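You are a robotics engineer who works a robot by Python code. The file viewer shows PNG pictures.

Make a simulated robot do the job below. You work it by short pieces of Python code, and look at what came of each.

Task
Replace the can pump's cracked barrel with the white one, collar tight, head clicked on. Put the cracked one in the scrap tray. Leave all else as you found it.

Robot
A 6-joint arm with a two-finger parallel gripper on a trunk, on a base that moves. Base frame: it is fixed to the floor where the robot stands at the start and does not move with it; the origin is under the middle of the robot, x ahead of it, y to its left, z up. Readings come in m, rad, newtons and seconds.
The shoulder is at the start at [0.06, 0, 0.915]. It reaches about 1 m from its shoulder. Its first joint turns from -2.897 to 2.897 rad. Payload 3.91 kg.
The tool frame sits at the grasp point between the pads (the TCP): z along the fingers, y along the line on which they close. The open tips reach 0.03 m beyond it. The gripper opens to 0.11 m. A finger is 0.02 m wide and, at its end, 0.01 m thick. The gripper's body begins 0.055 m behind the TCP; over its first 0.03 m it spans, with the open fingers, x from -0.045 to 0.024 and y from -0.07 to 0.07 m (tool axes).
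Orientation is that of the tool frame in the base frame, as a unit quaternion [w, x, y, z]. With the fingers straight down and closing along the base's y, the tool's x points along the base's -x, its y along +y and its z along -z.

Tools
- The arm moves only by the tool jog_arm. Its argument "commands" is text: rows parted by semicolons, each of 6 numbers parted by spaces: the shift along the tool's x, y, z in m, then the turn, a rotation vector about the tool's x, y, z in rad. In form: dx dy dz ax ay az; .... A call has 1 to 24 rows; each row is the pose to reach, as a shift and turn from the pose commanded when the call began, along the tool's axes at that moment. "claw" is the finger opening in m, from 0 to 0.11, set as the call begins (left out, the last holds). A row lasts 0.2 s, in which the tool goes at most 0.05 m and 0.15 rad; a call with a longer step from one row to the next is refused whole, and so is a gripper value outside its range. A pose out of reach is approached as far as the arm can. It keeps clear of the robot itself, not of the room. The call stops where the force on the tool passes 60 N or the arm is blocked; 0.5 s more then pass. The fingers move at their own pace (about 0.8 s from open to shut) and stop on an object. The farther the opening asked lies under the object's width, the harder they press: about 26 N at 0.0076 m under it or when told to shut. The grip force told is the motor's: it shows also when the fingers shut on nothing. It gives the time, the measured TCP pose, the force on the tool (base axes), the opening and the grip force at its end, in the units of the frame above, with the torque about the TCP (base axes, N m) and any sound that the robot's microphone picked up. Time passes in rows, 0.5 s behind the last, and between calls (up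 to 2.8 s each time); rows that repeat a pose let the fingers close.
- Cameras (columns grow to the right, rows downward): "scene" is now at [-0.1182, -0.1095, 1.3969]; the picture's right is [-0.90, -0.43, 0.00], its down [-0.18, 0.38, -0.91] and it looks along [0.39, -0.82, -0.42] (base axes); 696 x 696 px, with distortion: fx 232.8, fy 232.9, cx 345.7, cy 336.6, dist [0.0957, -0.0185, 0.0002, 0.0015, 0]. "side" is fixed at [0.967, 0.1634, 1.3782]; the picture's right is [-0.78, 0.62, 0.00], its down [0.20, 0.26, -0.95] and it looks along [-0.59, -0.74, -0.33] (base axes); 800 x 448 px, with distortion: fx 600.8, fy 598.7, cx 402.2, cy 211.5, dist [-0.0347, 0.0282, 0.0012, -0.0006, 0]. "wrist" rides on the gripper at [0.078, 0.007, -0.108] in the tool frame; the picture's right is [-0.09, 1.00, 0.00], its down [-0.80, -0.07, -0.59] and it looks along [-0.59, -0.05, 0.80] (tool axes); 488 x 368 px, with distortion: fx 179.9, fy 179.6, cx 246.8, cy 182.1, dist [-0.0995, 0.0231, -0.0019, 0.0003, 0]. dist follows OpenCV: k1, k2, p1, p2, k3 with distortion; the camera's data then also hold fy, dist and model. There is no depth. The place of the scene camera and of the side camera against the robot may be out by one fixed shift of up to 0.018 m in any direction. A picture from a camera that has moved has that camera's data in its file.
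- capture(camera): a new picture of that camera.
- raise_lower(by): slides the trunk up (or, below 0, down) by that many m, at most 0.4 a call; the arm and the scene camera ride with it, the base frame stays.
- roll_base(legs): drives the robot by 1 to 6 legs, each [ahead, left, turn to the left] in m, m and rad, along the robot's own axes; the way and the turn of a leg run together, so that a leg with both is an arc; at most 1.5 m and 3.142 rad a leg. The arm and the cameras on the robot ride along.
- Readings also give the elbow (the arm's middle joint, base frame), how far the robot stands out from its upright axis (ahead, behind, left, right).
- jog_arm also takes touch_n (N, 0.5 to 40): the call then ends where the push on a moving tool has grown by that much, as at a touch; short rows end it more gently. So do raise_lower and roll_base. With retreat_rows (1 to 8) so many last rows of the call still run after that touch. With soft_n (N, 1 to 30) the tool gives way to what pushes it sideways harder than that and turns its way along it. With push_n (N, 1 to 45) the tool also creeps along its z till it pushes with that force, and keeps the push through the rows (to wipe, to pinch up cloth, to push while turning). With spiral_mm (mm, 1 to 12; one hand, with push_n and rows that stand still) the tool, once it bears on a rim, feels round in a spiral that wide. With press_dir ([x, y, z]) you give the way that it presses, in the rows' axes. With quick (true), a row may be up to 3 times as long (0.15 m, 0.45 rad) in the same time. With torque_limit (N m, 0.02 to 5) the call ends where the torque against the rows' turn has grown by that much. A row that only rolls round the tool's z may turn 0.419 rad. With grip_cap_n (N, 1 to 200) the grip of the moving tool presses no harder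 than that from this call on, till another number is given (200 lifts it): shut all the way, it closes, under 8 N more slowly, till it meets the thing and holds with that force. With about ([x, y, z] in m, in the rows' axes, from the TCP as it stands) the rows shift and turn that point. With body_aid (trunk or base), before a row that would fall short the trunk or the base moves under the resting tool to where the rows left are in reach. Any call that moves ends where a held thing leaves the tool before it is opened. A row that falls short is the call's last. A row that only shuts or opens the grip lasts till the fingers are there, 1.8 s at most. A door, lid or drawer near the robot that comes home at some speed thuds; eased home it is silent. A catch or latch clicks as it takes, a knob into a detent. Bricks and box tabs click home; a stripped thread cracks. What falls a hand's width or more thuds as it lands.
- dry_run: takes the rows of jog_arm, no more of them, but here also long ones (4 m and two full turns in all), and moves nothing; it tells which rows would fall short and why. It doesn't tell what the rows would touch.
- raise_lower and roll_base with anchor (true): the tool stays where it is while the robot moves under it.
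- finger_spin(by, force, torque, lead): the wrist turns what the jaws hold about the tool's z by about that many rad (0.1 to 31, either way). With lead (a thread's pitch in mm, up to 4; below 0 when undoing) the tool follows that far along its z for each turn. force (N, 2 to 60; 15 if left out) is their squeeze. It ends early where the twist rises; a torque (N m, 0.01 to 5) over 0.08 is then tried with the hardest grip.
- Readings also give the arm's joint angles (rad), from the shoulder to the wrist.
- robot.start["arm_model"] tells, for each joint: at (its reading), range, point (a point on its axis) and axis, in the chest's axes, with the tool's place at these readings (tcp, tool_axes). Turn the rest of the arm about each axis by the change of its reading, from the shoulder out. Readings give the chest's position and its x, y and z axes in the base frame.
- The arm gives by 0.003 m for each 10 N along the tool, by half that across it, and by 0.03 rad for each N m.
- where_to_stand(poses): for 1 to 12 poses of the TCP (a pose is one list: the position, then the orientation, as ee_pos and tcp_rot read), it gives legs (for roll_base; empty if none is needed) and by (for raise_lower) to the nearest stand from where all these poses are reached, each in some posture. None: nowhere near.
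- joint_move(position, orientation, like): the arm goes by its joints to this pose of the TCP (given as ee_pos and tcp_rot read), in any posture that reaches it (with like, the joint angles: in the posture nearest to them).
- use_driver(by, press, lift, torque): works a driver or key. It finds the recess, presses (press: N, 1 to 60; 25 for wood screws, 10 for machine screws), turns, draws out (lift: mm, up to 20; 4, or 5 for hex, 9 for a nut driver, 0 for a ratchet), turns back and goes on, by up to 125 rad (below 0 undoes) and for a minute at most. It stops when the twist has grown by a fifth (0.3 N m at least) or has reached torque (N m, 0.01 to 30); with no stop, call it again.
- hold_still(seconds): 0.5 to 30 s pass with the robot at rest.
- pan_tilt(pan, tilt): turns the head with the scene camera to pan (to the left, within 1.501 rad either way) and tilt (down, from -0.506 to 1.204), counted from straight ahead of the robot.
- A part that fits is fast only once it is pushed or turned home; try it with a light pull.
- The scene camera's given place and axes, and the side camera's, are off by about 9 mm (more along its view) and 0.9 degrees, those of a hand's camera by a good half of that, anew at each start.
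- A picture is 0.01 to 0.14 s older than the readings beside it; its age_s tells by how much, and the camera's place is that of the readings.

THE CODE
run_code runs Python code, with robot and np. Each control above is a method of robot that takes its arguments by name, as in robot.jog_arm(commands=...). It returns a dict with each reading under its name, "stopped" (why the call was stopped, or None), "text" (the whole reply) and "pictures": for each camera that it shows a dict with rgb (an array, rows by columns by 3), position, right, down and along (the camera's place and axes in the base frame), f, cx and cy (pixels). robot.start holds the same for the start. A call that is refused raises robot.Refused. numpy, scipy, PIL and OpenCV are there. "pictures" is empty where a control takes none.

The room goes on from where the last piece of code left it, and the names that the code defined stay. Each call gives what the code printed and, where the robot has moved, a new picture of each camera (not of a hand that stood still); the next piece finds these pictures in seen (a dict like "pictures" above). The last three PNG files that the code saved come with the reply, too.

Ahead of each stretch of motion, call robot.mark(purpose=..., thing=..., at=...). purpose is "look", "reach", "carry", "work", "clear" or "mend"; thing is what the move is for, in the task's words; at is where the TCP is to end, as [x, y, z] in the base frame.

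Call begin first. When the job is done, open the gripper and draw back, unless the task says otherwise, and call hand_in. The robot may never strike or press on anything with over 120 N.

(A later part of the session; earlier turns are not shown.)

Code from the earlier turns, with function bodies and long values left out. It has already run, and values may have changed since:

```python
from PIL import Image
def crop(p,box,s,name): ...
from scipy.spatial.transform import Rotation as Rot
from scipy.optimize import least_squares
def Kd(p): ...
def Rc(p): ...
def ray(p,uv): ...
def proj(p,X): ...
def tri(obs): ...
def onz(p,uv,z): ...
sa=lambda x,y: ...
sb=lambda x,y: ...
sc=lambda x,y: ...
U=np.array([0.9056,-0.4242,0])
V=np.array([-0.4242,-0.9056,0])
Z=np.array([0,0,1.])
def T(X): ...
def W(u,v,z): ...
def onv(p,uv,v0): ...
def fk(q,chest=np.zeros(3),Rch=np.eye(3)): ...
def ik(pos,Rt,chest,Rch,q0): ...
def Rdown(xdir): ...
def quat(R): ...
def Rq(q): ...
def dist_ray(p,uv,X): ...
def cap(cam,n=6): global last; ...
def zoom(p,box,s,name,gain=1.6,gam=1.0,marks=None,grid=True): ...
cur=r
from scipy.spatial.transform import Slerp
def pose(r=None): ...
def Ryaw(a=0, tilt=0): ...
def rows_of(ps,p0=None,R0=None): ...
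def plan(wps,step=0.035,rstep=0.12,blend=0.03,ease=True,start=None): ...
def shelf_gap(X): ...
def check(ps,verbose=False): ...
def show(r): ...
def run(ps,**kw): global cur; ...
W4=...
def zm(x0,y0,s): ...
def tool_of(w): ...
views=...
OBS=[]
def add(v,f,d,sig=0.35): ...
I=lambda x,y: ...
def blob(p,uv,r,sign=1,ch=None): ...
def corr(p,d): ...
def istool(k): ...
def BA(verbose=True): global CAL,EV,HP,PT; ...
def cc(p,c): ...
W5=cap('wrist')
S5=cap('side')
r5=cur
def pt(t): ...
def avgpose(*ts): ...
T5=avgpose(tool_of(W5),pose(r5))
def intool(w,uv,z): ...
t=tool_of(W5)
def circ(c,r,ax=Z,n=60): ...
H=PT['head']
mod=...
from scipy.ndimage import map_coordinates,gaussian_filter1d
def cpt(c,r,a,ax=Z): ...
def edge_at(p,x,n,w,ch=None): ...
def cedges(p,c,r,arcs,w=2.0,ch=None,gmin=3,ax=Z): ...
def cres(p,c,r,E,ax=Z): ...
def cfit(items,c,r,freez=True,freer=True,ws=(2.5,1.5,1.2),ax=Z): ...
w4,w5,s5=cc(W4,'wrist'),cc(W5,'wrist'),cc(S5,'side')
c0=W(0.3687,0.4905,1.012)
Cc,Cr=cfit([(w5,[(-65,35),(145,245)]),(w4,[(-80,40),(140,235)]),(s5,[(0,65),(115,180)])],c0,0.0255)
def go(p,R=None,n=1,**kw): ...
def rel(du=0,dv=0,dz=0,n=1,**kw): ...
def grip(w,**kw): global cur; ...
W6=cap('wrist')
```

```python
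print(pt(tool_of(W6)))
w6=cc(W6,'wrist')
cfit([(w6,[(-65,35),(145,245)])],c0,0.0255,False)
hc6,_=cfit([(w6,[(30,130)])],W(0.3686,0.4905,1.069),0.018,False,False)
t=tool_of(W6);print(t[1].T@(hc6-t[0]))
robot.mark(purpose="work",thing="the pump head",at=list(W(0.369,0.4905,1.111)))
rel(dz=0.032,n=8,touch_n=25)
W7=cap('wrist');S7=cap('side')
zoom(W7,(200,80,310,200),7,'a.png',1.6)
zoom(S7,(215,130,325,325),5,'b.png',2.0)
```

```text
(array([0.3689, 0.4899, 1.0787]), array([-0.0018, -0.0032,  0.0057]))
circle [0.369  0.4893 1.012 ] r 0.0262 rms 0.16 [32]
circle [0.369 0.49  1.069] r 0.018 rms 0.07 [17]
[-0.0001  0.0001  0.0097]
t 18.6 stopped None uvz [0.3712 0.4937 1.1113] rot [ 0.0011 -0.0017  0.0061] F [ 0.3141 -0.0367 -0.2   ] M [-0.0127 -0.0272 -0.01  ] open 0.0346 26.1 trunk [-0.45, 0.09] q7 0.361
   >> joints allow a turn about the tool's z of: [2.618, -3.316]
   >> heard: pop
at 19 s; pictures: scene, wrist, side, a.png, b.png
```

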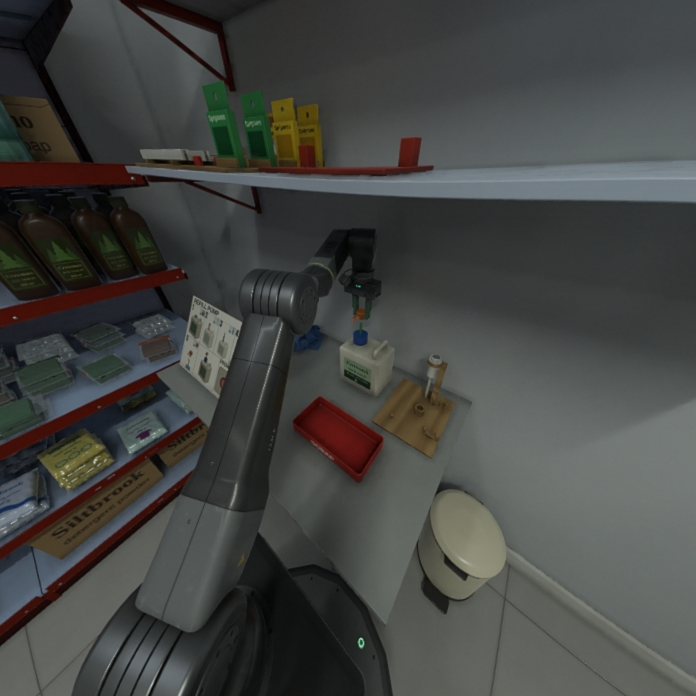

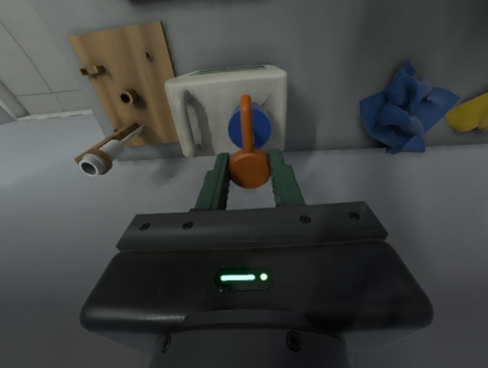

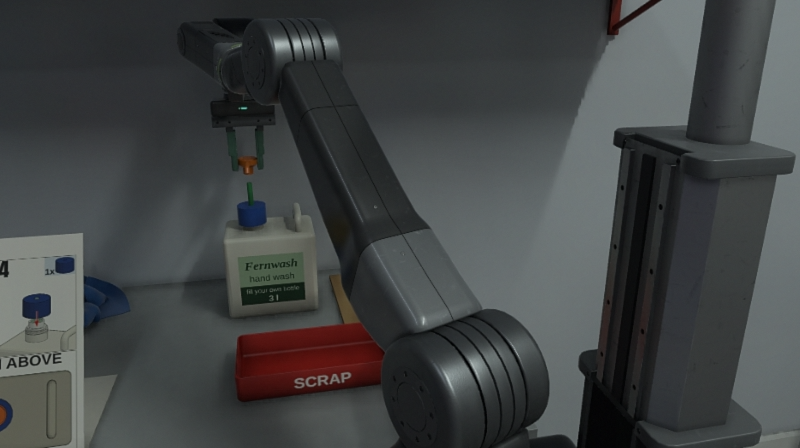

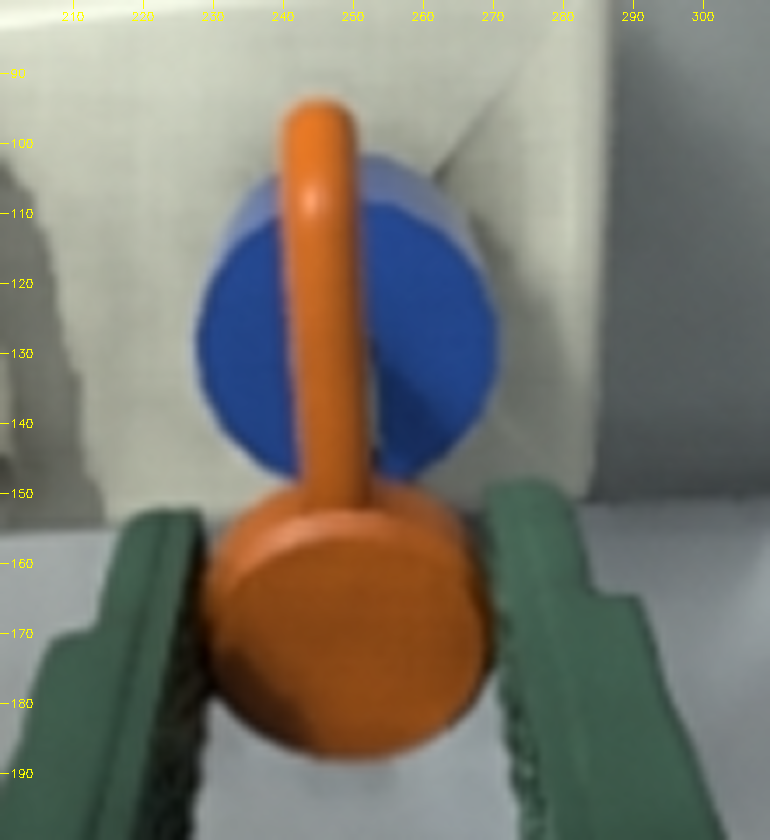

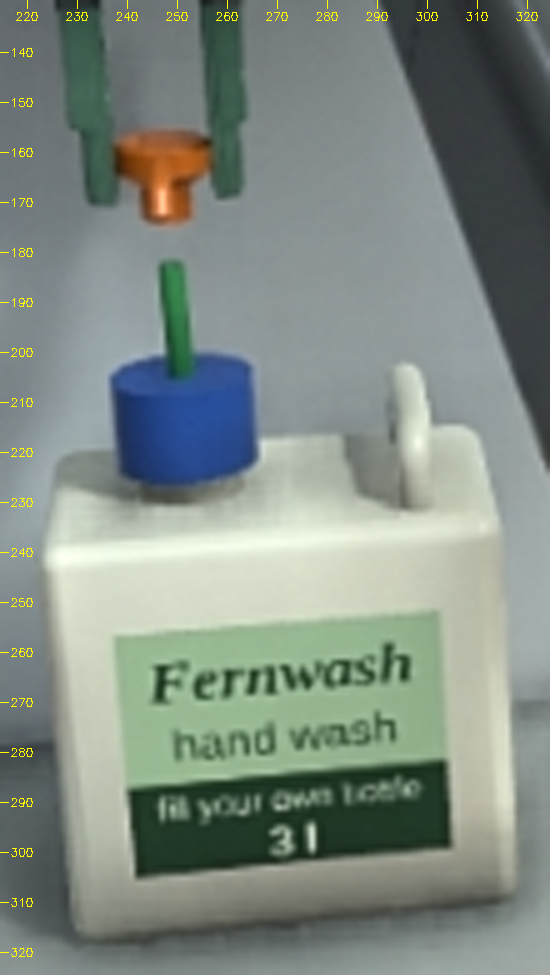

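```python
print(pt(tool_of(W7)));w7=cc(W7,'wrist')
cfit([(w7,[(-65,60),(115,245)])],c0,0.026,False)
robot.mark(purpose="carry",thing="the pump head",at=list(W(0.1712,0.3887,0.845)))
ps=plan([(W(0.29,0.39,1.085),Ryaw()),(W(0.215,0.38,0.98),Ryaw()),(W(0.19,0.386,0.885),Ryaw())],step=0.04,blend=0.05);check(ps)
run(ps)
W8=cap('wrist');S8=cap('side');C8=cap('scene');r8=cur;print(pt(tool_of(W8)))
zoom(W8,(90,60,330,215),6,'a.png',1.6,marks=proj(cc(W8,'wrist'),[PT[k] for k in('peg','cup','bFL','bFR')]))
```

```text
(array([0.3694, 0.4919, 1.1102]), array([ 0.0006, -0.0036,  0.0069]))
circle [0.3688 0.4894 1.012 ] r 0.0264 rms 0.15 [43]
rows 11 shelf gap 0.071 ik err 0.0 q end [ 1.4075  0.8946  0.      1.306  -0.0003  0.9393  0.1361]
t 21.9 stopped None uvz [0.1897 0.3859 0.8852] rot [ 0.      0.     -0.0011] F [-0.7555 -0.1983  0.3   ] M [ 0.0042  0.0091 -0.02  ] open 0.0346 26.1 trunk [-0.45, 0.09] q7 0.14
   >> joints allow a turn about the tool's z of: [2.793, -3.142]
(array([0.1891, 0.3837, 0.8846]), array([-0.0019, -0.0029, -0.0046]))
at 22 s; pictures: scene, wrist, side, a.png
```

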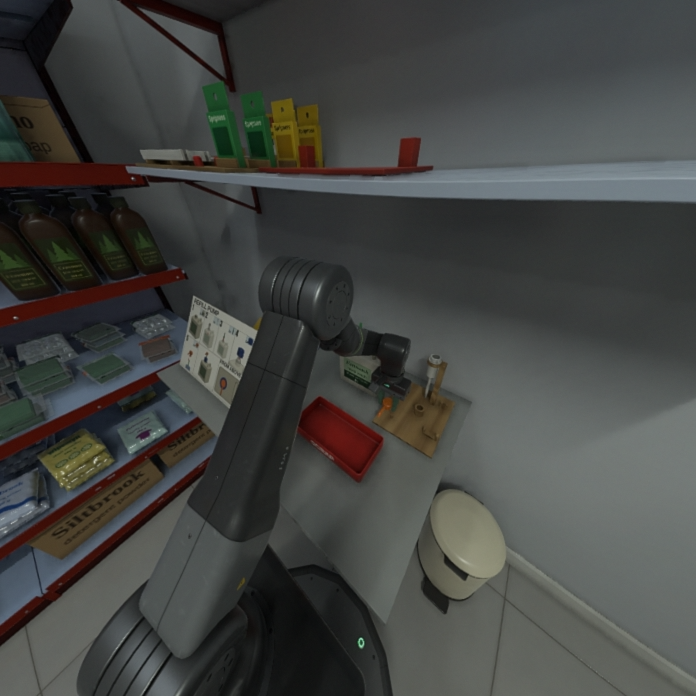

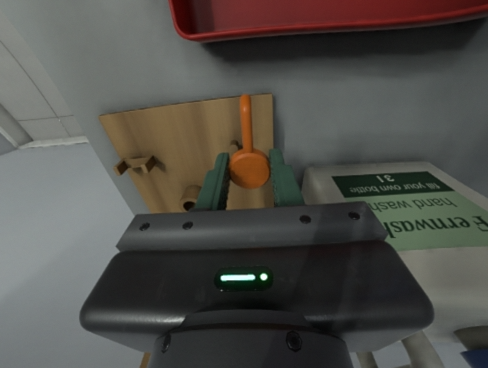

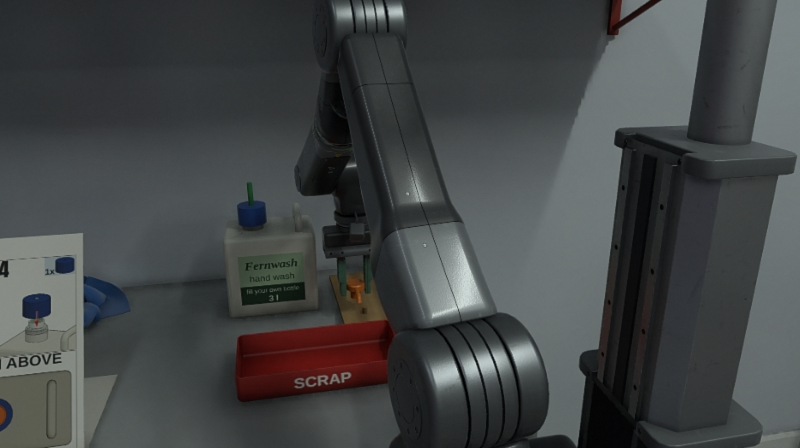

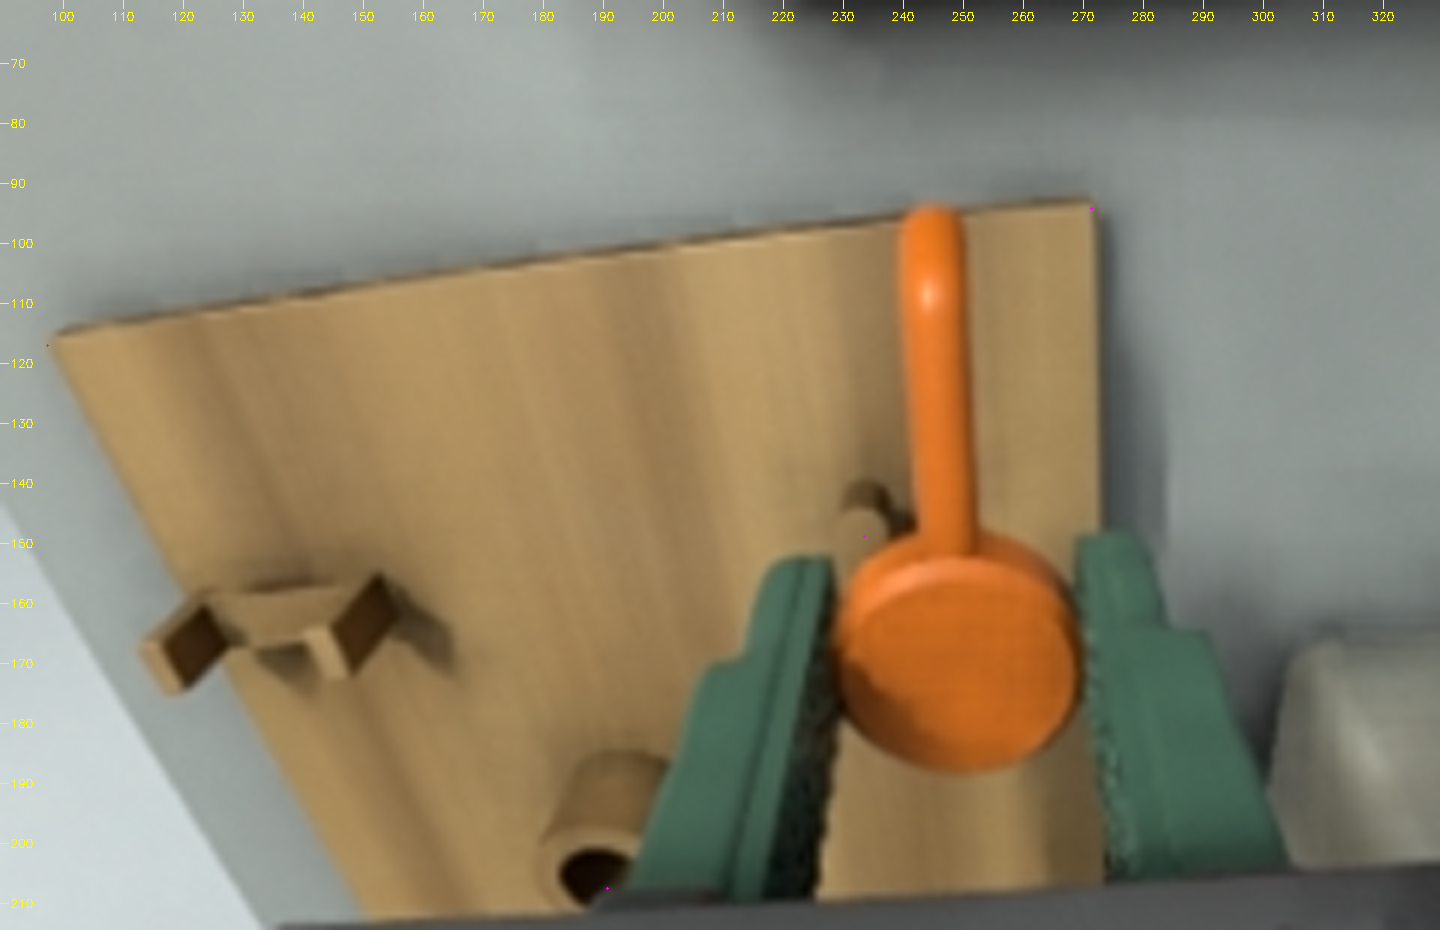

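```python
zoom(W8,(310,150,488,270),6,'a.png',2.2)
zoom(S8,(315,215,395,330),9,'b.png',2.4)
zoom(C8,(360,370,430,440),10,'c.png',2.0)
```

```text
at 22 s; pictures: a.png, b.png, c.png
```

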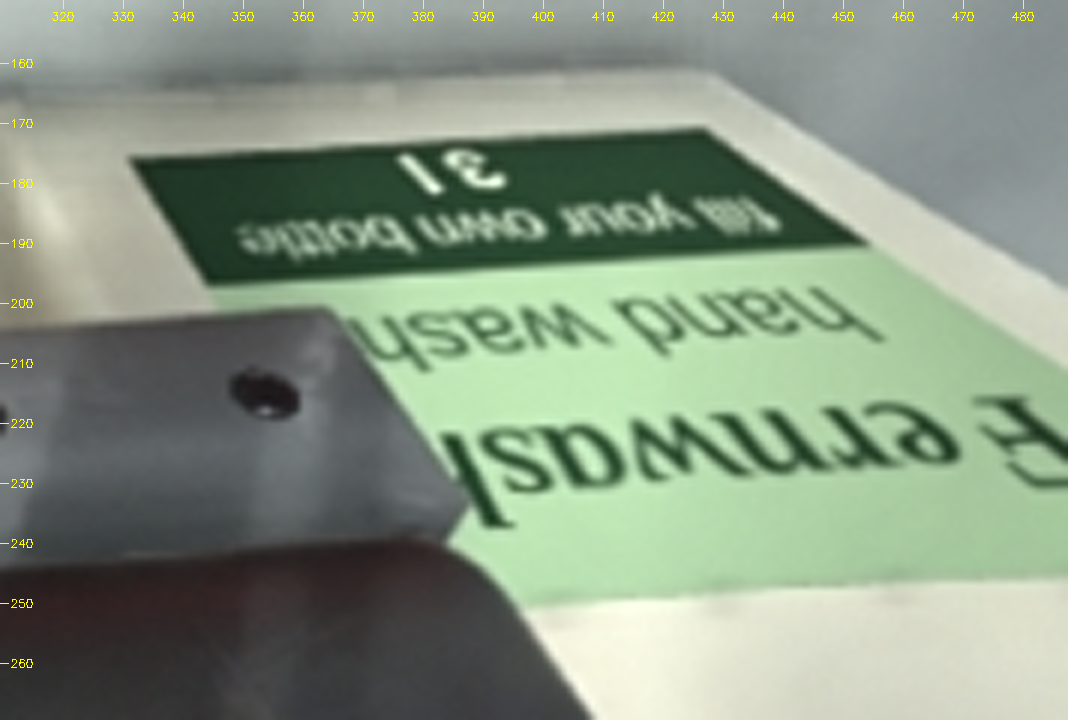

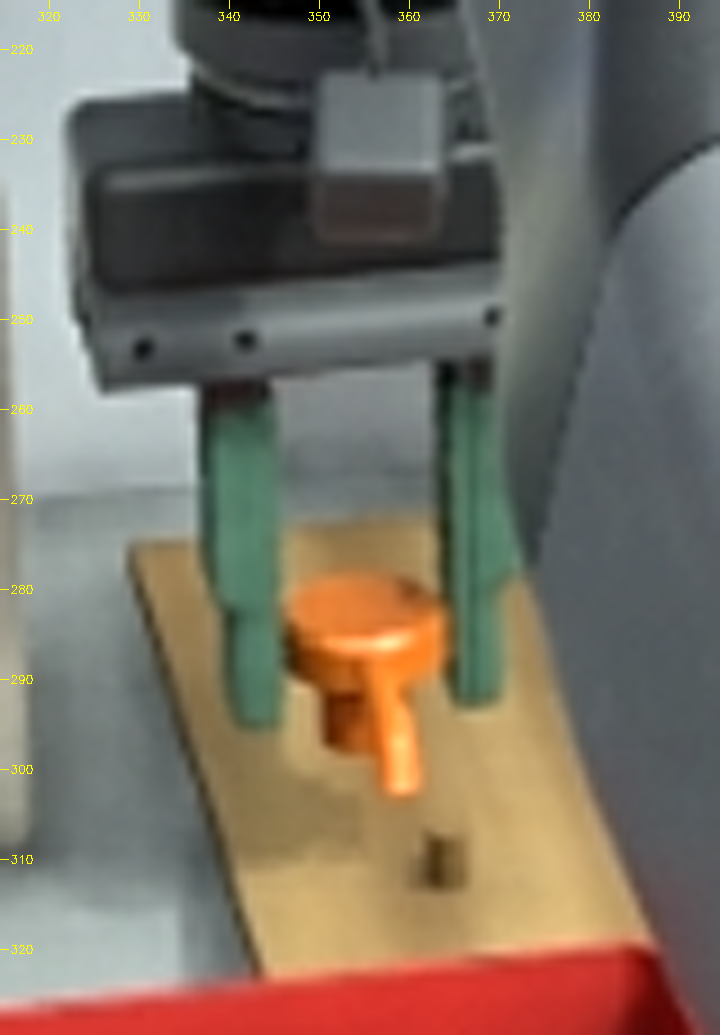

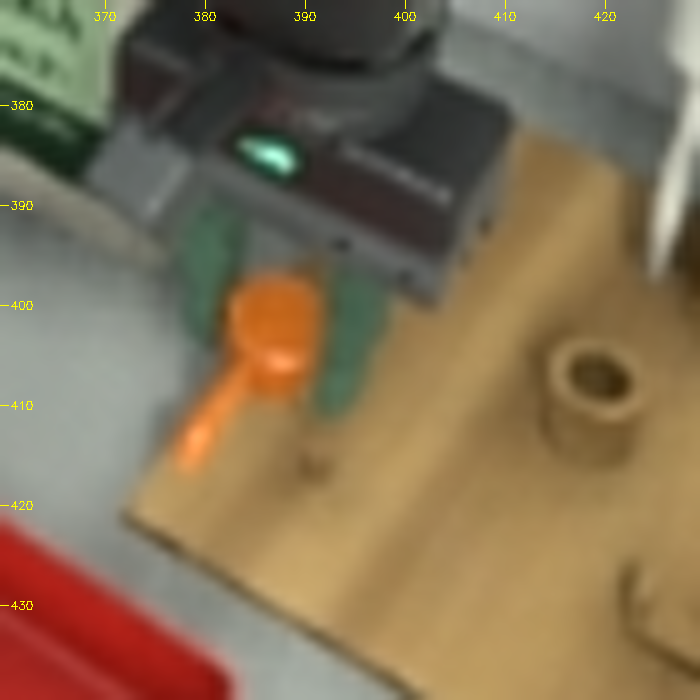

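```python
T8=avgpose(tool_of(W8),pose(r8))
OBS[:]=[o for o in OBS if not(o[1] in('head','collar') and o[0][0]=='W')]
for v,w,cc_,hh in [('W4',w4,W(0.3684,0.489,1.012),W(0.3683,0.4894,1.0708)),('W5',w5,W(0.3688,0.4912,1.012),W(0.3689,0.4918,1.0708))]:
    add(v,I,{'collar':tuple(proj(w,cc_)[0]),'head':tuple(proj(w,hh)[0])+(0.5,)},0.25)
views.update({'W8':(W8,'wrist',tool_of(W8)),'S8':(S8,'side',T8),'C8':(C8,'scene',T8)})
add('W8',zm(90,60,6),{'bFR':(49,334),'bFL':(1093,200),'peg':(861,534),'cup':(598,878,.8)})
add('W8',zm(310,150,6),{'lBR':(126,158),'lBL':(708,126),'lMR':(207,288),'lML':(873,245)})
add('S8',zm(315,215,9),{'s+2':(143,348),'s+1':(245,340),'s-1':(491,317)},0.25)
add('C8',zm(360,370,10),{'s-1':(342,243),'s-2':(406,277),'cup':(598,377),'bFL':(121,512)})
BA()
def pnp(w,d):
    c=cc(w,'wrist');X=np.array([PT[k] for k in d]);uv=np.array(list(d.values()))
    s=least_squares(lambda e:np.r_[((proj(corr(c,e*1e-3),X)-uv)/0.3).ravel(),e/np.r_[[.7]*3,[2]*3]],np.zeros(6),method='lm');c2=corr(c,s.x*1e-3)
    p,R=tool_of(w);D=Rc(c2).T@Rc(c);return c2,(c2['position']+D@(p-c['position']),D@R)
c8,t8=pnp(W8,{k:uv for v,k,uv,_ in OBS if v=='W8'});print(pt(t8),'peg in tool',t8[1].T@(PT['peg']-t8[0]))
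```

```text
S0 rms 0.15 [-0.0001  0.0001 -0.0002  0.      0.      0.    ] []
S2 rms 0.15 [-0.      0.      0.0001  0.      0.      0.    ] []
S4 rms 0.06 [ 0.0002 -0.0001  0.0002  0.      0.      0.    ] []
C2 rms 0.16 [-0.0001 -0.0001  0.0001 -0.0009 -0.0005 -0.0007] []
C4 rms 0.1 [ 0.0001 -0.0001  0.0001 -0.0005 -0.0002 -0.0005] []
C0 rms 0.45 [-0.      0.0003 -0.0002  0.0021  0.0007  0.0009] [('cBR', [-0.7, 1.0]), ('cFoot', [0.8, 0.4]), ('bFR', [-0.2, 0.8])]
W0 rms 0.21 [-0.0001 -0.     -0.      0.      0.0003  0.0001] []
W2 rms 0.3 [ 0.0001 -0.0002 -0.0004 -0.0009  0.0006 -0.0007] [('f:-+110', [-1.1, 0.6])]
W4 rms 0.24 [ 0.0003  0.0003 -0.      0.0007 -0.0004 -0.0001] [('f:--70', [0.2, -0.8])]
W5 rms 0.32 [-0.0002 -0.0008 -0.0001 -0.0009  0.0004 -0.0001] [('lBL', [-1.0, -0.1]), ('f:-+55.8', [0.4, 0.8])]
S5 rms 0.1 [ 0.      0.0001 -0.0006  0.      0.      0.    ] []
W8 rms 0.33 [ 0.0002  0.0007 -0.      0.0009 -0.      0.0012] [('cup', [1.1, 0.4])]
S8 rms 0.11 [ 0.     -0.     -0.0001  0.      0.      0.    ] []
C8 rms 0.09 [ 0.     -0.0001  0.     -0.0005 -0.0001  0.0001] []
side [ 0.0014  0.0077  0.0167 -0.0055 -0.0096 -0.0013] [0.0013 0.0024 0.0012 0.0011 0.0013 0.001 ]
scene [ 0.0176  0.0131  0.0014  0.0137 -0.0032 -0.0095] [0.0017 0.0024 0.0014 0.002  0.0023 0.0015]
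wrist [-0.0008  0.0013 -0.0079  0.0031  0.0136  0.0017] [0.0002 0.0014 0.0018 0.0016 0.0013 0.0012]
hand [ 0.0232  0.0251  0.0458 -0.0654  0.0249  0.0066 -0.0894  0.0096  0.0008  0.0289] cost 52.17785327264728 258
bBL [0.2154 0.5777 0.8084] [0.0008 0.0017 0.0027]
bBR [0.0223 0.5763 0.8115] [0.0014 0.0031 0.0037]
bFL [0.2155 0.3381 0.8073] [0.0005 0.0005 0.0024]
bFR [0.0213 0.3384 0.8074] [0.0006 0.0005 0.0023]
cBR [0.6051 0.0934 0.8038] [0.0015 0.0015 0.0033]
cFoot [0.5977 0.2857 0.8043] [0.0006 0.0011 0.0024]
cO [0.7097 0.1281 0.8628] [0.0022 0.0021 0.0038]
cTR [0.5994 0.2454 1.0644] [0.0005 0.0011 0.0024]
collar [0.3686 0.4903 1.0118] [0.0005 0.0007 0.0024]
cup [0.1063 0.457  0.8368] [0.0006 0.0006 0.0024]
head [0.3687 0.4908 1.0706] [0.0005 0.0009 0.0024]
lBL [0.4    0.4308 0.8314] [0.0005 0.0007 0.0024]
lBR [0.2801 0.4281 0.8315] [0.0005 0.0008 0.0024]
lML [0.3998 0.4308 0.8683] [0.0005 0.0007 0.0023]
lMR [0.2804 0.428  0.869 ] [0.0005 0.0009 0.0024]
lTL [0.3996 0.4306 0.9304] [0.0005 0.0007 0.0024]
lTR [0.2805 0.4274 0.9313] [0.0006 0.0009 0.0024]
peg [0.1709 0.389  0.8203] [0.0006 0.0007 0.0025]
tBR [-0.0229  0.6183  0.8021] [0.0016 0.0024 0.003 ]
white [0.1115 0.5274 1.0061] [0.0007 0.0007 0.0023]
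(array([0.1895, 0.3845, 0.885 ]), array([-0.0025, -0.0044, -0.0029])) peg in tool [-0.0044 -0.0183  0.0649]
at 22 s; pictures: none, as the robot has not moved
```

```python
def gofrom(t,p,R,n=1,**kw):
    global cur
    sl=Slerp([0,1],Rot.from_matrix([t[1],R]))
    ps=[(t[0]+(p-t[0])*k/n,sl(k/n).as_matrix()) for k in range(1,n+1)]
    cur=robot.jog_arm(commands=rows_of(ps,*t),**kw);show(cur);return cur
gofrom(t8,W(0.1709,0.389,0.863),Ryaw(),2)
W9=cap('wrist');S9=cap('side');print(pt(tool_of(W9)))
# localise by the straight edges of the board and label
def line_edges(c,A,B,s0=0.05,s1=0.95,n=20,w=2.5,mask=None):
    ss=np.linspace(s0,s1,n);X=A+np.outer(ss,B-A);x=proj(c,X);t=proj(c,X+(B-A)*1e-3)-x;nn=np.c_[t[:,1],-t[:,0]]/np.linalg.norm(t,axis=1)[:,None];out=[]
    for Xi,xi,ni in zip(X,x,nn):
        if not(6<xi[0]<481 and 6<xi[1]<198) or (mask and mask(xi)): continue
        e,g,ok=edge_at(c,xi,ni,w)
        if ok and g>4: out.append((Xi,e,ni))
    return out
def reloc(w,segs,mask=None):
    c=cc(w,'wrist');c2=c
    for ww in (3,1.5):
        E=sum([line_edges(c2,A,B,w=ww,mask=mask) for A,B in segs],[]);X,e,n=[np.array([a[i] for a in E]) for i in range(3)]
        s=least_squares(lambda d:np.r_[((proj(corr(c,d*1e-3),X)-e)*n).sum(1)/0.6,d/np.r_[[.7]*3,[2]*3]],np.zeros(6),method='lm');c2=corr(c,s.x*1e-3)
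    p,R=tool_of(w);D=Rc(c2).T@Rc(c);t=(c2['position']+D@(p-c['position']),D@R);print('reloc',pt(t),len(E),'rms',(0.6*np.sqrt((s.fun[:-6]**2).mean())).round(2));return c2,t
segs=[(PT['bFR'],PT['bFL']),(PT['bFL'],PT['bBL']),(PT['lBR'],PT['lBL']),(PT['lBR'],PT['lMR']),(PT['bFR'],PT['bFR']+V*0.045)]
hm=lambda x:(234<x[0]<256 and x[1]>88) or (195<x[0]<303 and x[1]>143)
reloc(W8,segs,hm);c9,t9=reloc(W9,segs,hm);print('peg in tool',t9[1].T@(PT['peg']-t9[0]))
zoom(W9,(90,60,330,215),5,'a.png',1.6,marks=proj(c9,[PT[k] for k in('peg','cup','bFL','bFR')]))
zoom(S9,(325,255,395,330),10,'b.png',2.4)
```

```text
t 22.7 stopped None uvz [0.1712 0.389  0.8622] rot [ 0.      0.     -0.0011] F [ 0.0539 -0.3565 -0.2   ] M [0.0042 0.0091 0.01  ] open 0.0346 26.0 trunk [-0.45, 0.09] q7 0.105
   >> joints allow a turn about the tool's z of: [2.793, -2.967]
(array([0.1699, 0.3891, 0.8621]), array([-0.0005, -0.0016, -0.0029]))
reloc (array([0.1893, 0.3843, 0.8844]), array([-0.003 , -0.0006, -0.0053])) 81 rms 0.16
reloc (array([0.1706, 0.3885, 0.8624]), array([-0.0006,  0.002 , -0.0046])) 73 rms 0.16
peg in tool [-0.0005  0.0002  0.0421]
at 23 s; pictures: scene, wrist, side, a.png, b.png
```

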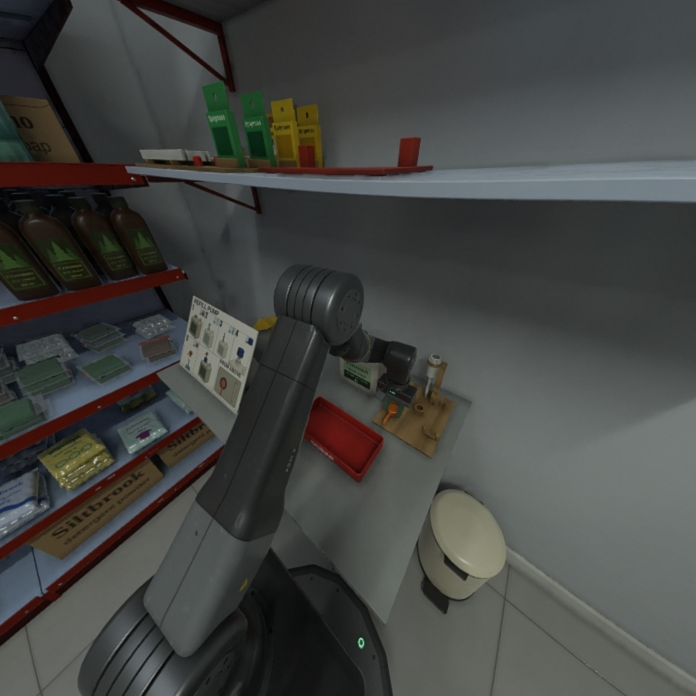

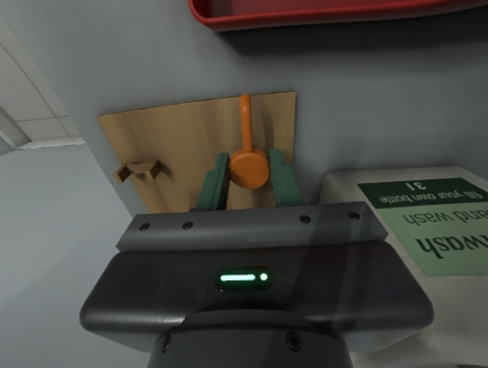

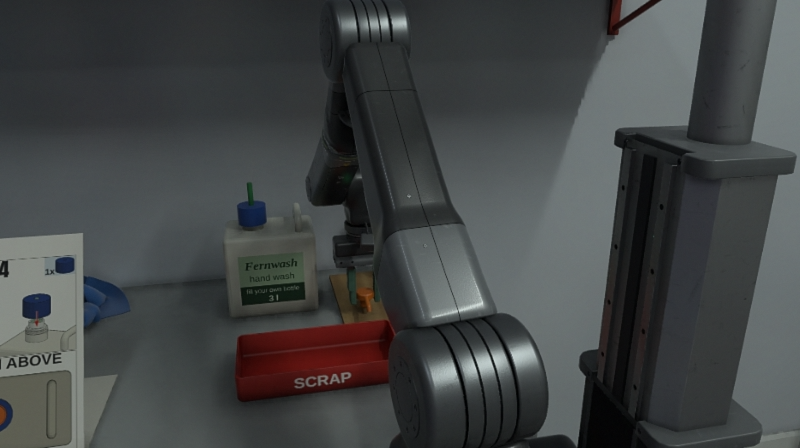

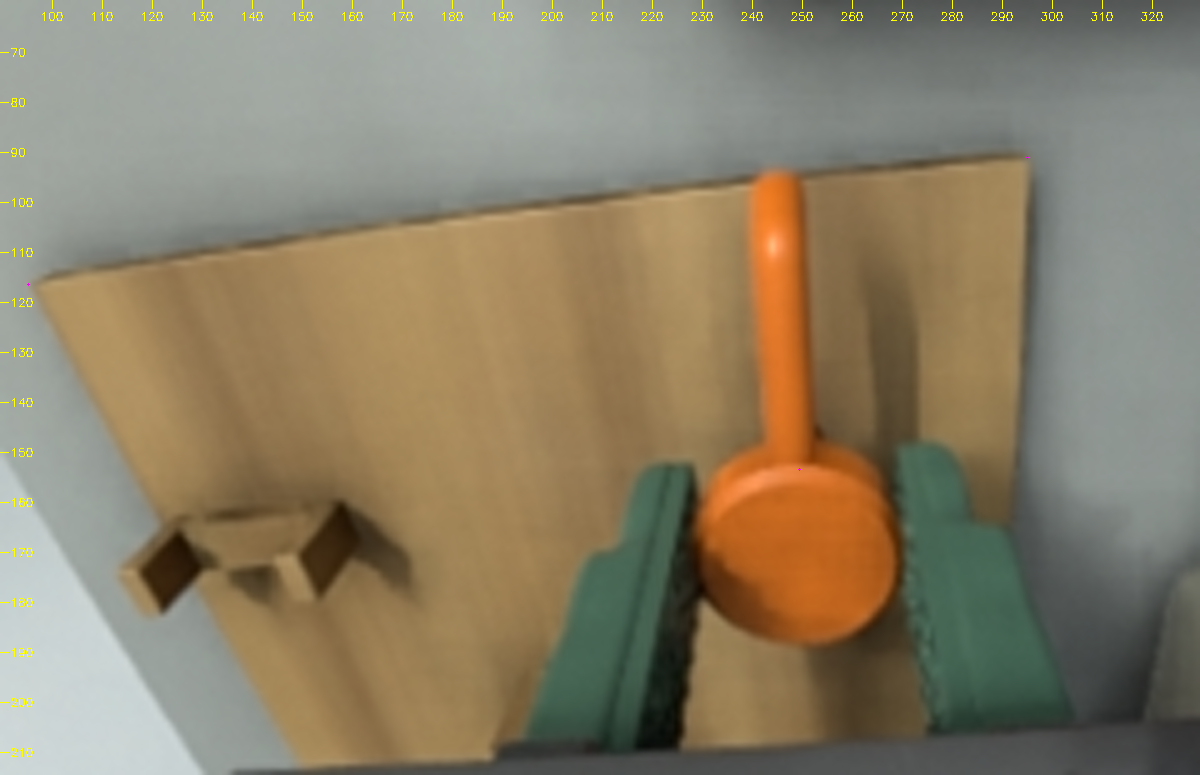

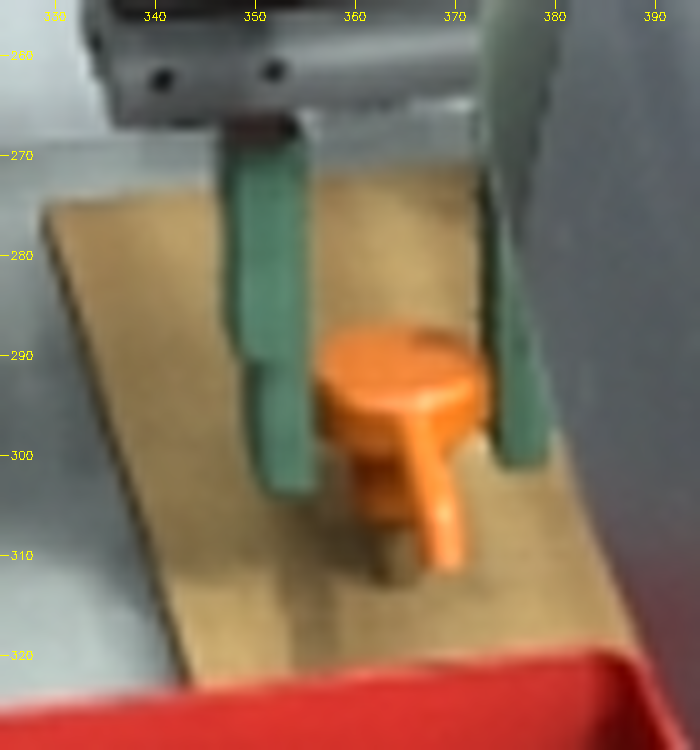

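```python
gofrom(t9,W(0.1709,0.389,0.8405),Ryaw(),8,touch_n=3)
W10=cap('wrist');S10=cap('side');c10,t10=reloc(W10,segs,hm)
zoom(S10,(325,255,395,330),10,'b.png',2.4)
```

```text
t 23.8 stopped stopped in row 3: the force on the tool changed by as much as was asked; the commanded pose now lies on the row's line, as far along as the tool got uvz [0.1702 0.3888 0.8584] rot [ 0.      0.     -0.0011] F [-0.0057  0.2235 -0.2   ] M [ 0.    0.   -0.02] open 0.0346 26.2 trunk [-0.45, 0.09] q7 0.105
   >> joints allow a turn about the tool's z of: [2.793, -2.967]
   >> stopped in row 3: the force on the tool changed by as much as was asked; the commanded pose now lies on the row's line, as far along as the tool got
reloc (array([0.1696, 0.3875, 0.8589]), array([-0.0002,  0.001 , -0.0034])) 72 rms 0.31
at 24 s; pictures: scene, wrist, side, b.png
```

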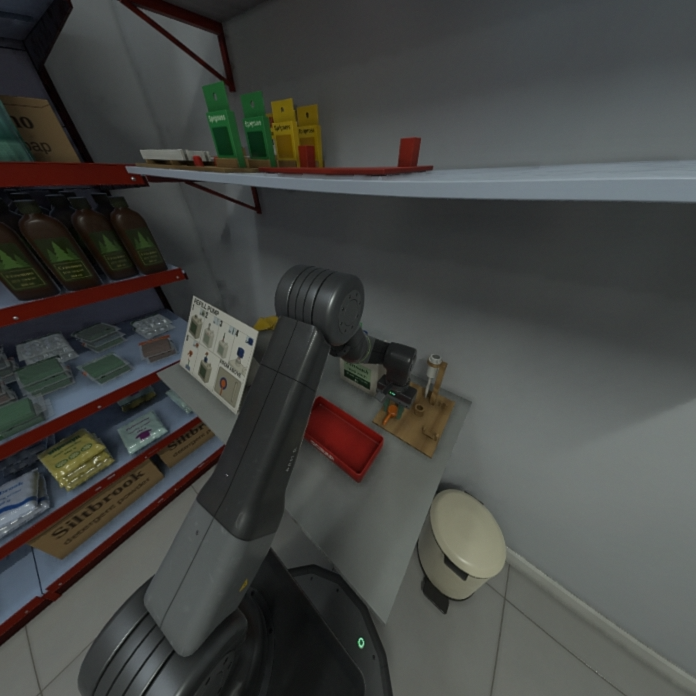

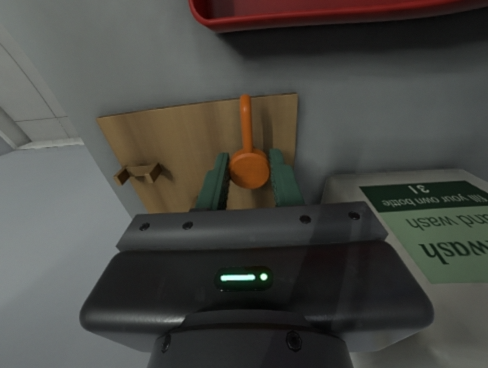

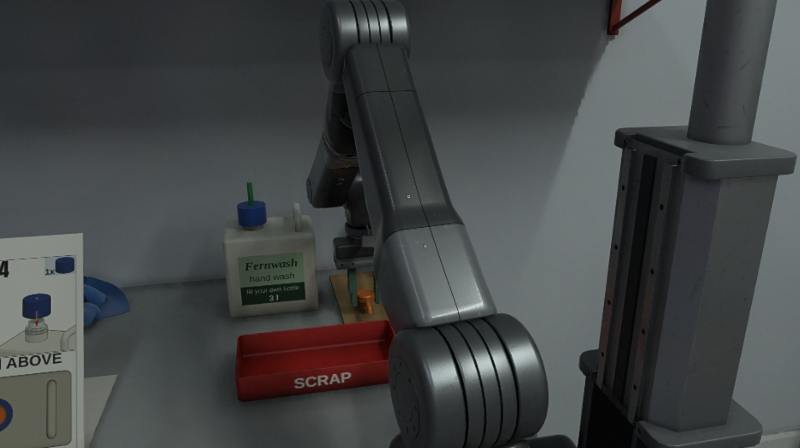

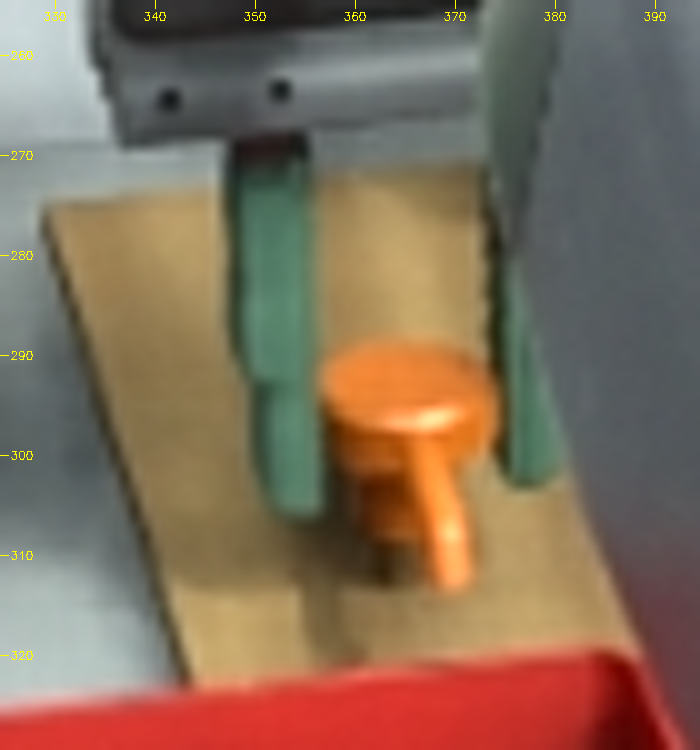

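```python
def path_from(t,pts,R=None,**kw):
    global cur
    R=t[1] if R is None else R
    cur=robot.jog_arm(commands=rows_of([(p,R) for p in pts],*t),**kw);show(cur);return cur
path_from(t10,[W(0.1711,0.3892,z) for z in [0.8590,0.8575,0.8555,0.853,0.850,0.847,0.844,0.841]],touch_n=4)
W10=cap('wrist');S10=cap('side');c10,t10=reloc(W10,segs,hm)
zoom(S10,(325,255,395,330),10,'b.png',2.4)
```

```text
t 24.8 stopped stopped in row 2: the force on the tool changed by as much as was asked; the commanded pose now lies on the row's line, as far along as the tool got uvz [0.173  0.3912 0.8588] rot [-0.0017 -0.0011 -0.0011] F [0.8403 0.3794 1.6   ] M [ 0.0218  0.0229 -0.01  ] open 0.0346 26.1 trunk [-0.45, 0.09] q7 0.108
   >> joints allow a turn about the tool's z of: [2.793, -2.967]
   >> stopped in row 2: the force on the tool changed by as much as was asked; the commanded pose now lies on the row's line, as far along as the tool got
reloc (array([0.1715, 0.3893, 0.8589]), array([-0.0002,  0.0006, -0.004 ])) 72 rms 0.16
at 25 s; pictures: scene, wrist, side, b.png
```

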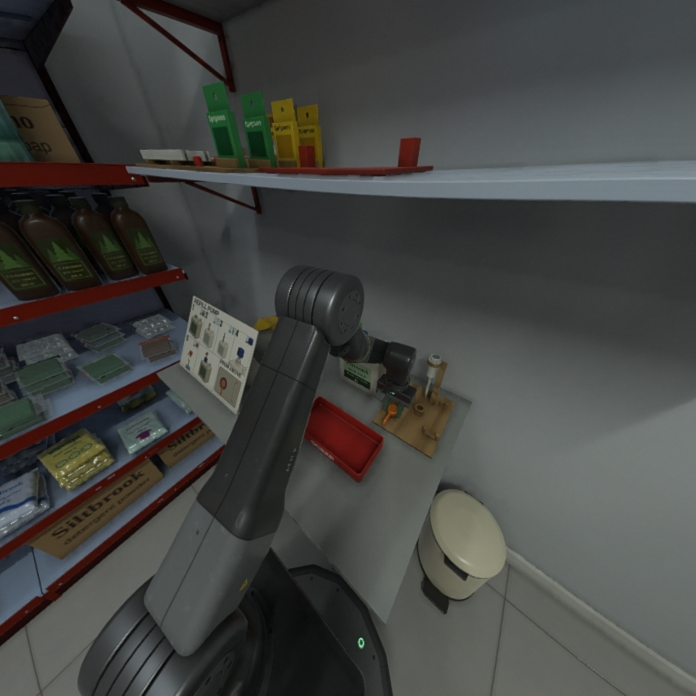

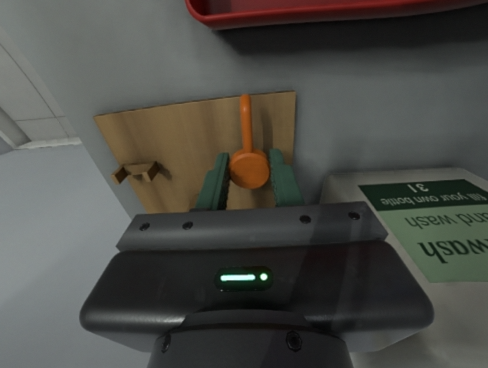

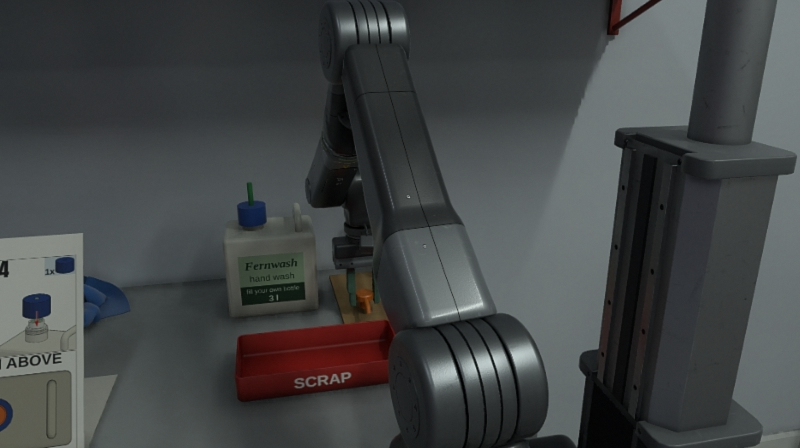

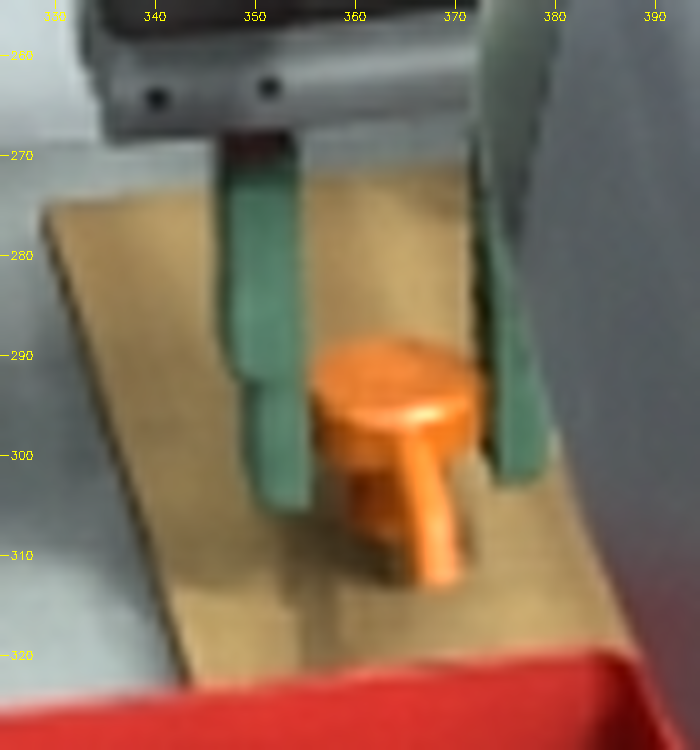

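```python
a=[zoom(w,(215,85,285,195),6,None,1.6) for w in (W6,W9,W10)];Image.fromarray(np.hstack(a)).save('a.png')
for w in (W6,W7,W8,W9,W10):
    print(edge_at(w,np.array([245.,94]),np.array([0,1.]),4)[0],edge_at(w,np.array([250.,188]),np.array([0,1.]),3,ch=[-1,0,1])[0],edge_at(w,np.array([240.,110]),np.array([1.,0]),3,ch=[1,0,-1])[0])
C10=cap('scene')
hb=t10[0]+t10[1]@np.array([0,0,0.0385])
mod=np.vstack([circ(hb,0.0095,n=30),circ(hb+Z*0.028,0.018),circ(PT['peg'],0.0047,n=16),circ(PT['peg']-Z*0.013,0.0047,n=16)])
a=zoom(S10,(345,280,385,320),16,None,2.4,marks=proj(cc(S10,'side'),mod));b=zoom(C10,(372,390,412,430),16,None,2.0,marks=proj(cc(C10,'scene'),mod));Image.fromarray(np.hstack([a,b])).save('b.png')
zoom(W8,(220,132,250,162),24,'c.png',1.8,marks=proj(c8,mod[-32:]))
```

```text
[245.  94.] [250.  187.9] [239.9 110. ]
[245.  94.] [250.  187.9] [239.8 110. ]
[245.   94.2] [250.  188.1] [239.9 110. ]
[245.  94.] [250.  188.1] [239.9 110. ]
[245.  94.] [250. 188.] [240. 110.]
at 25 s; pictures: a.png, b.png, c.png
```

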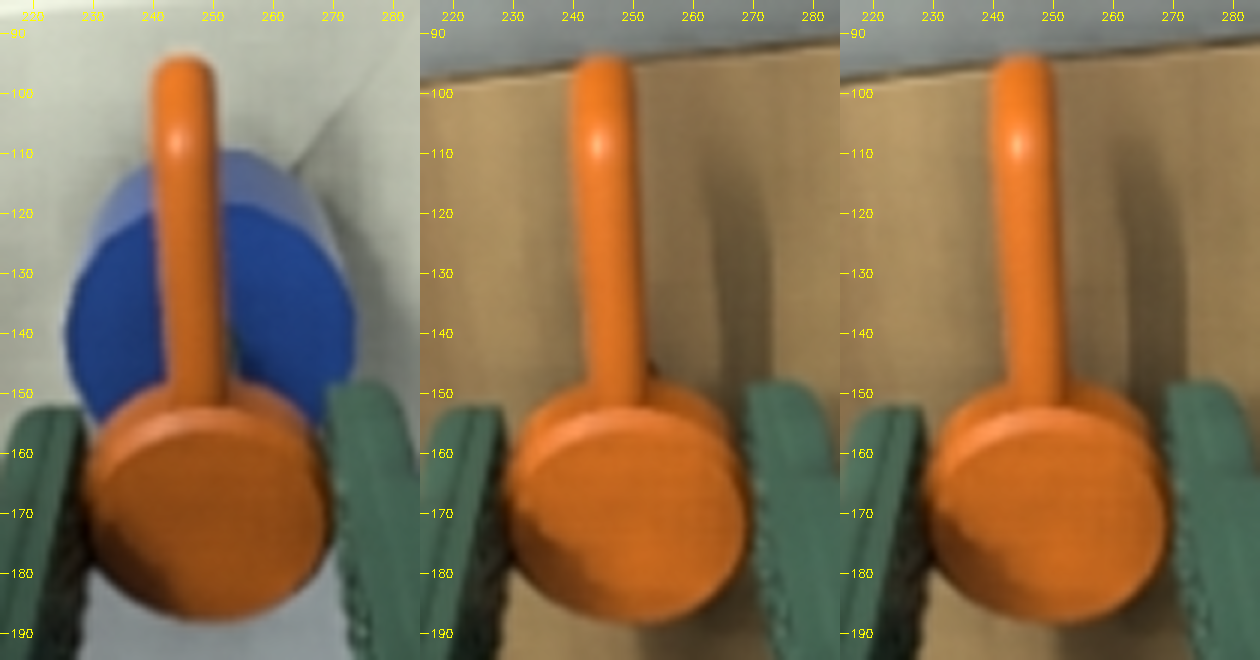

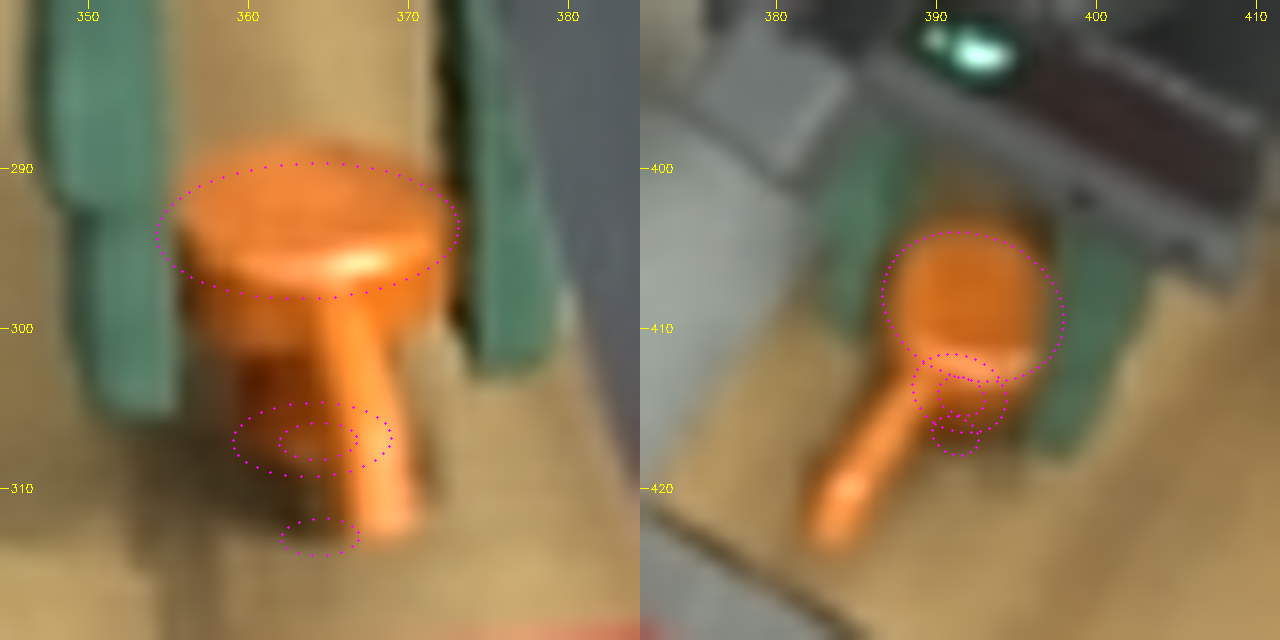

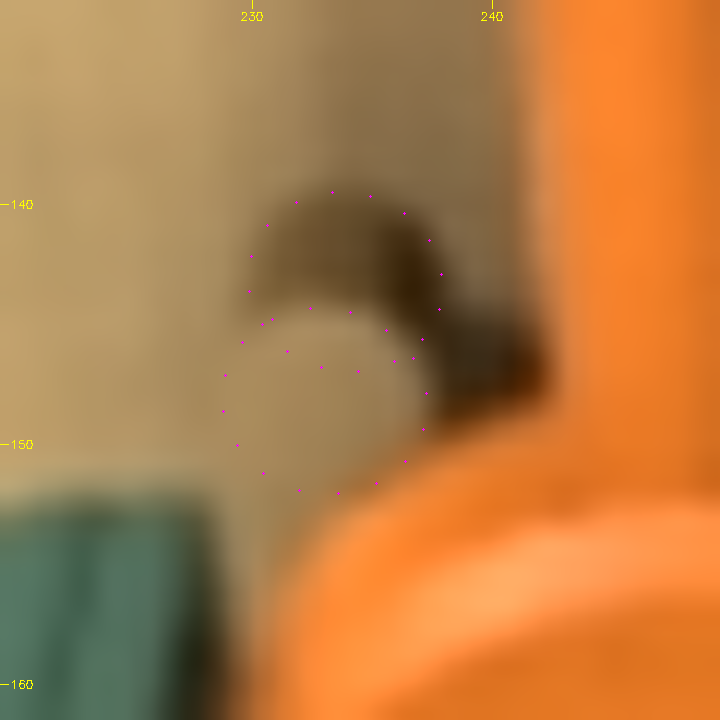

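```python
def still(n=1,**kw):
    global cur
    cur=robot.jog_arm(commands='; '.join(['0 0 0 0 0 0']*n),**kw);show(cur);return cur
still(2,push_n=5,spiral_mm=2.5)
W11=cap('wrist');S11=cap('side');c11,t11=reloc(W11,segs,hm)
zoom(S11,(325,255,395,330),10,'b.png',2.4)
w=W11;print(edge_at(w,np.array([245.,94]),np.array([0,1.]),4)[0],edge_at(w,np.array([250.,188]),np.array([0,1.]),3,ch=[-1,0,1])[0])
```

```text
t 29.6 stopped stopped in row 2: it sank and bears again, or is held from two sides; the commanded pose is now the measured one uvz [0.1731 0.3895 0.846 ] rot [ 0.0029  0.0066 -0.0011] F [ 0.0343 -1.3412 -0.2   ] M [ 0.0042  0.0091 -0.01  ] open 0.0346 25.6 trunk [-0.45, 0.09] q7 0.099
   >> mean force: [-0.08, 0.02, 3.07]
   >> joints allow a turn about the tool's z of: [2.793, -2.967]
   >> the tool went since the first touch: [0.0012, 0.0012, -0.0128]
   >> stopped in row 2: it sank and bears again, or is held from two sides; the commanded pose is now the measured one
reloc (array([0.1714, 0.388 , 0.8464]), array([ 0.0032,  0.007 , -0.0026])) 64 rms 0.31
[245.   94.1] [250.  188.2]
at 30 s; pictures: scene, wrist, side, b.png
```

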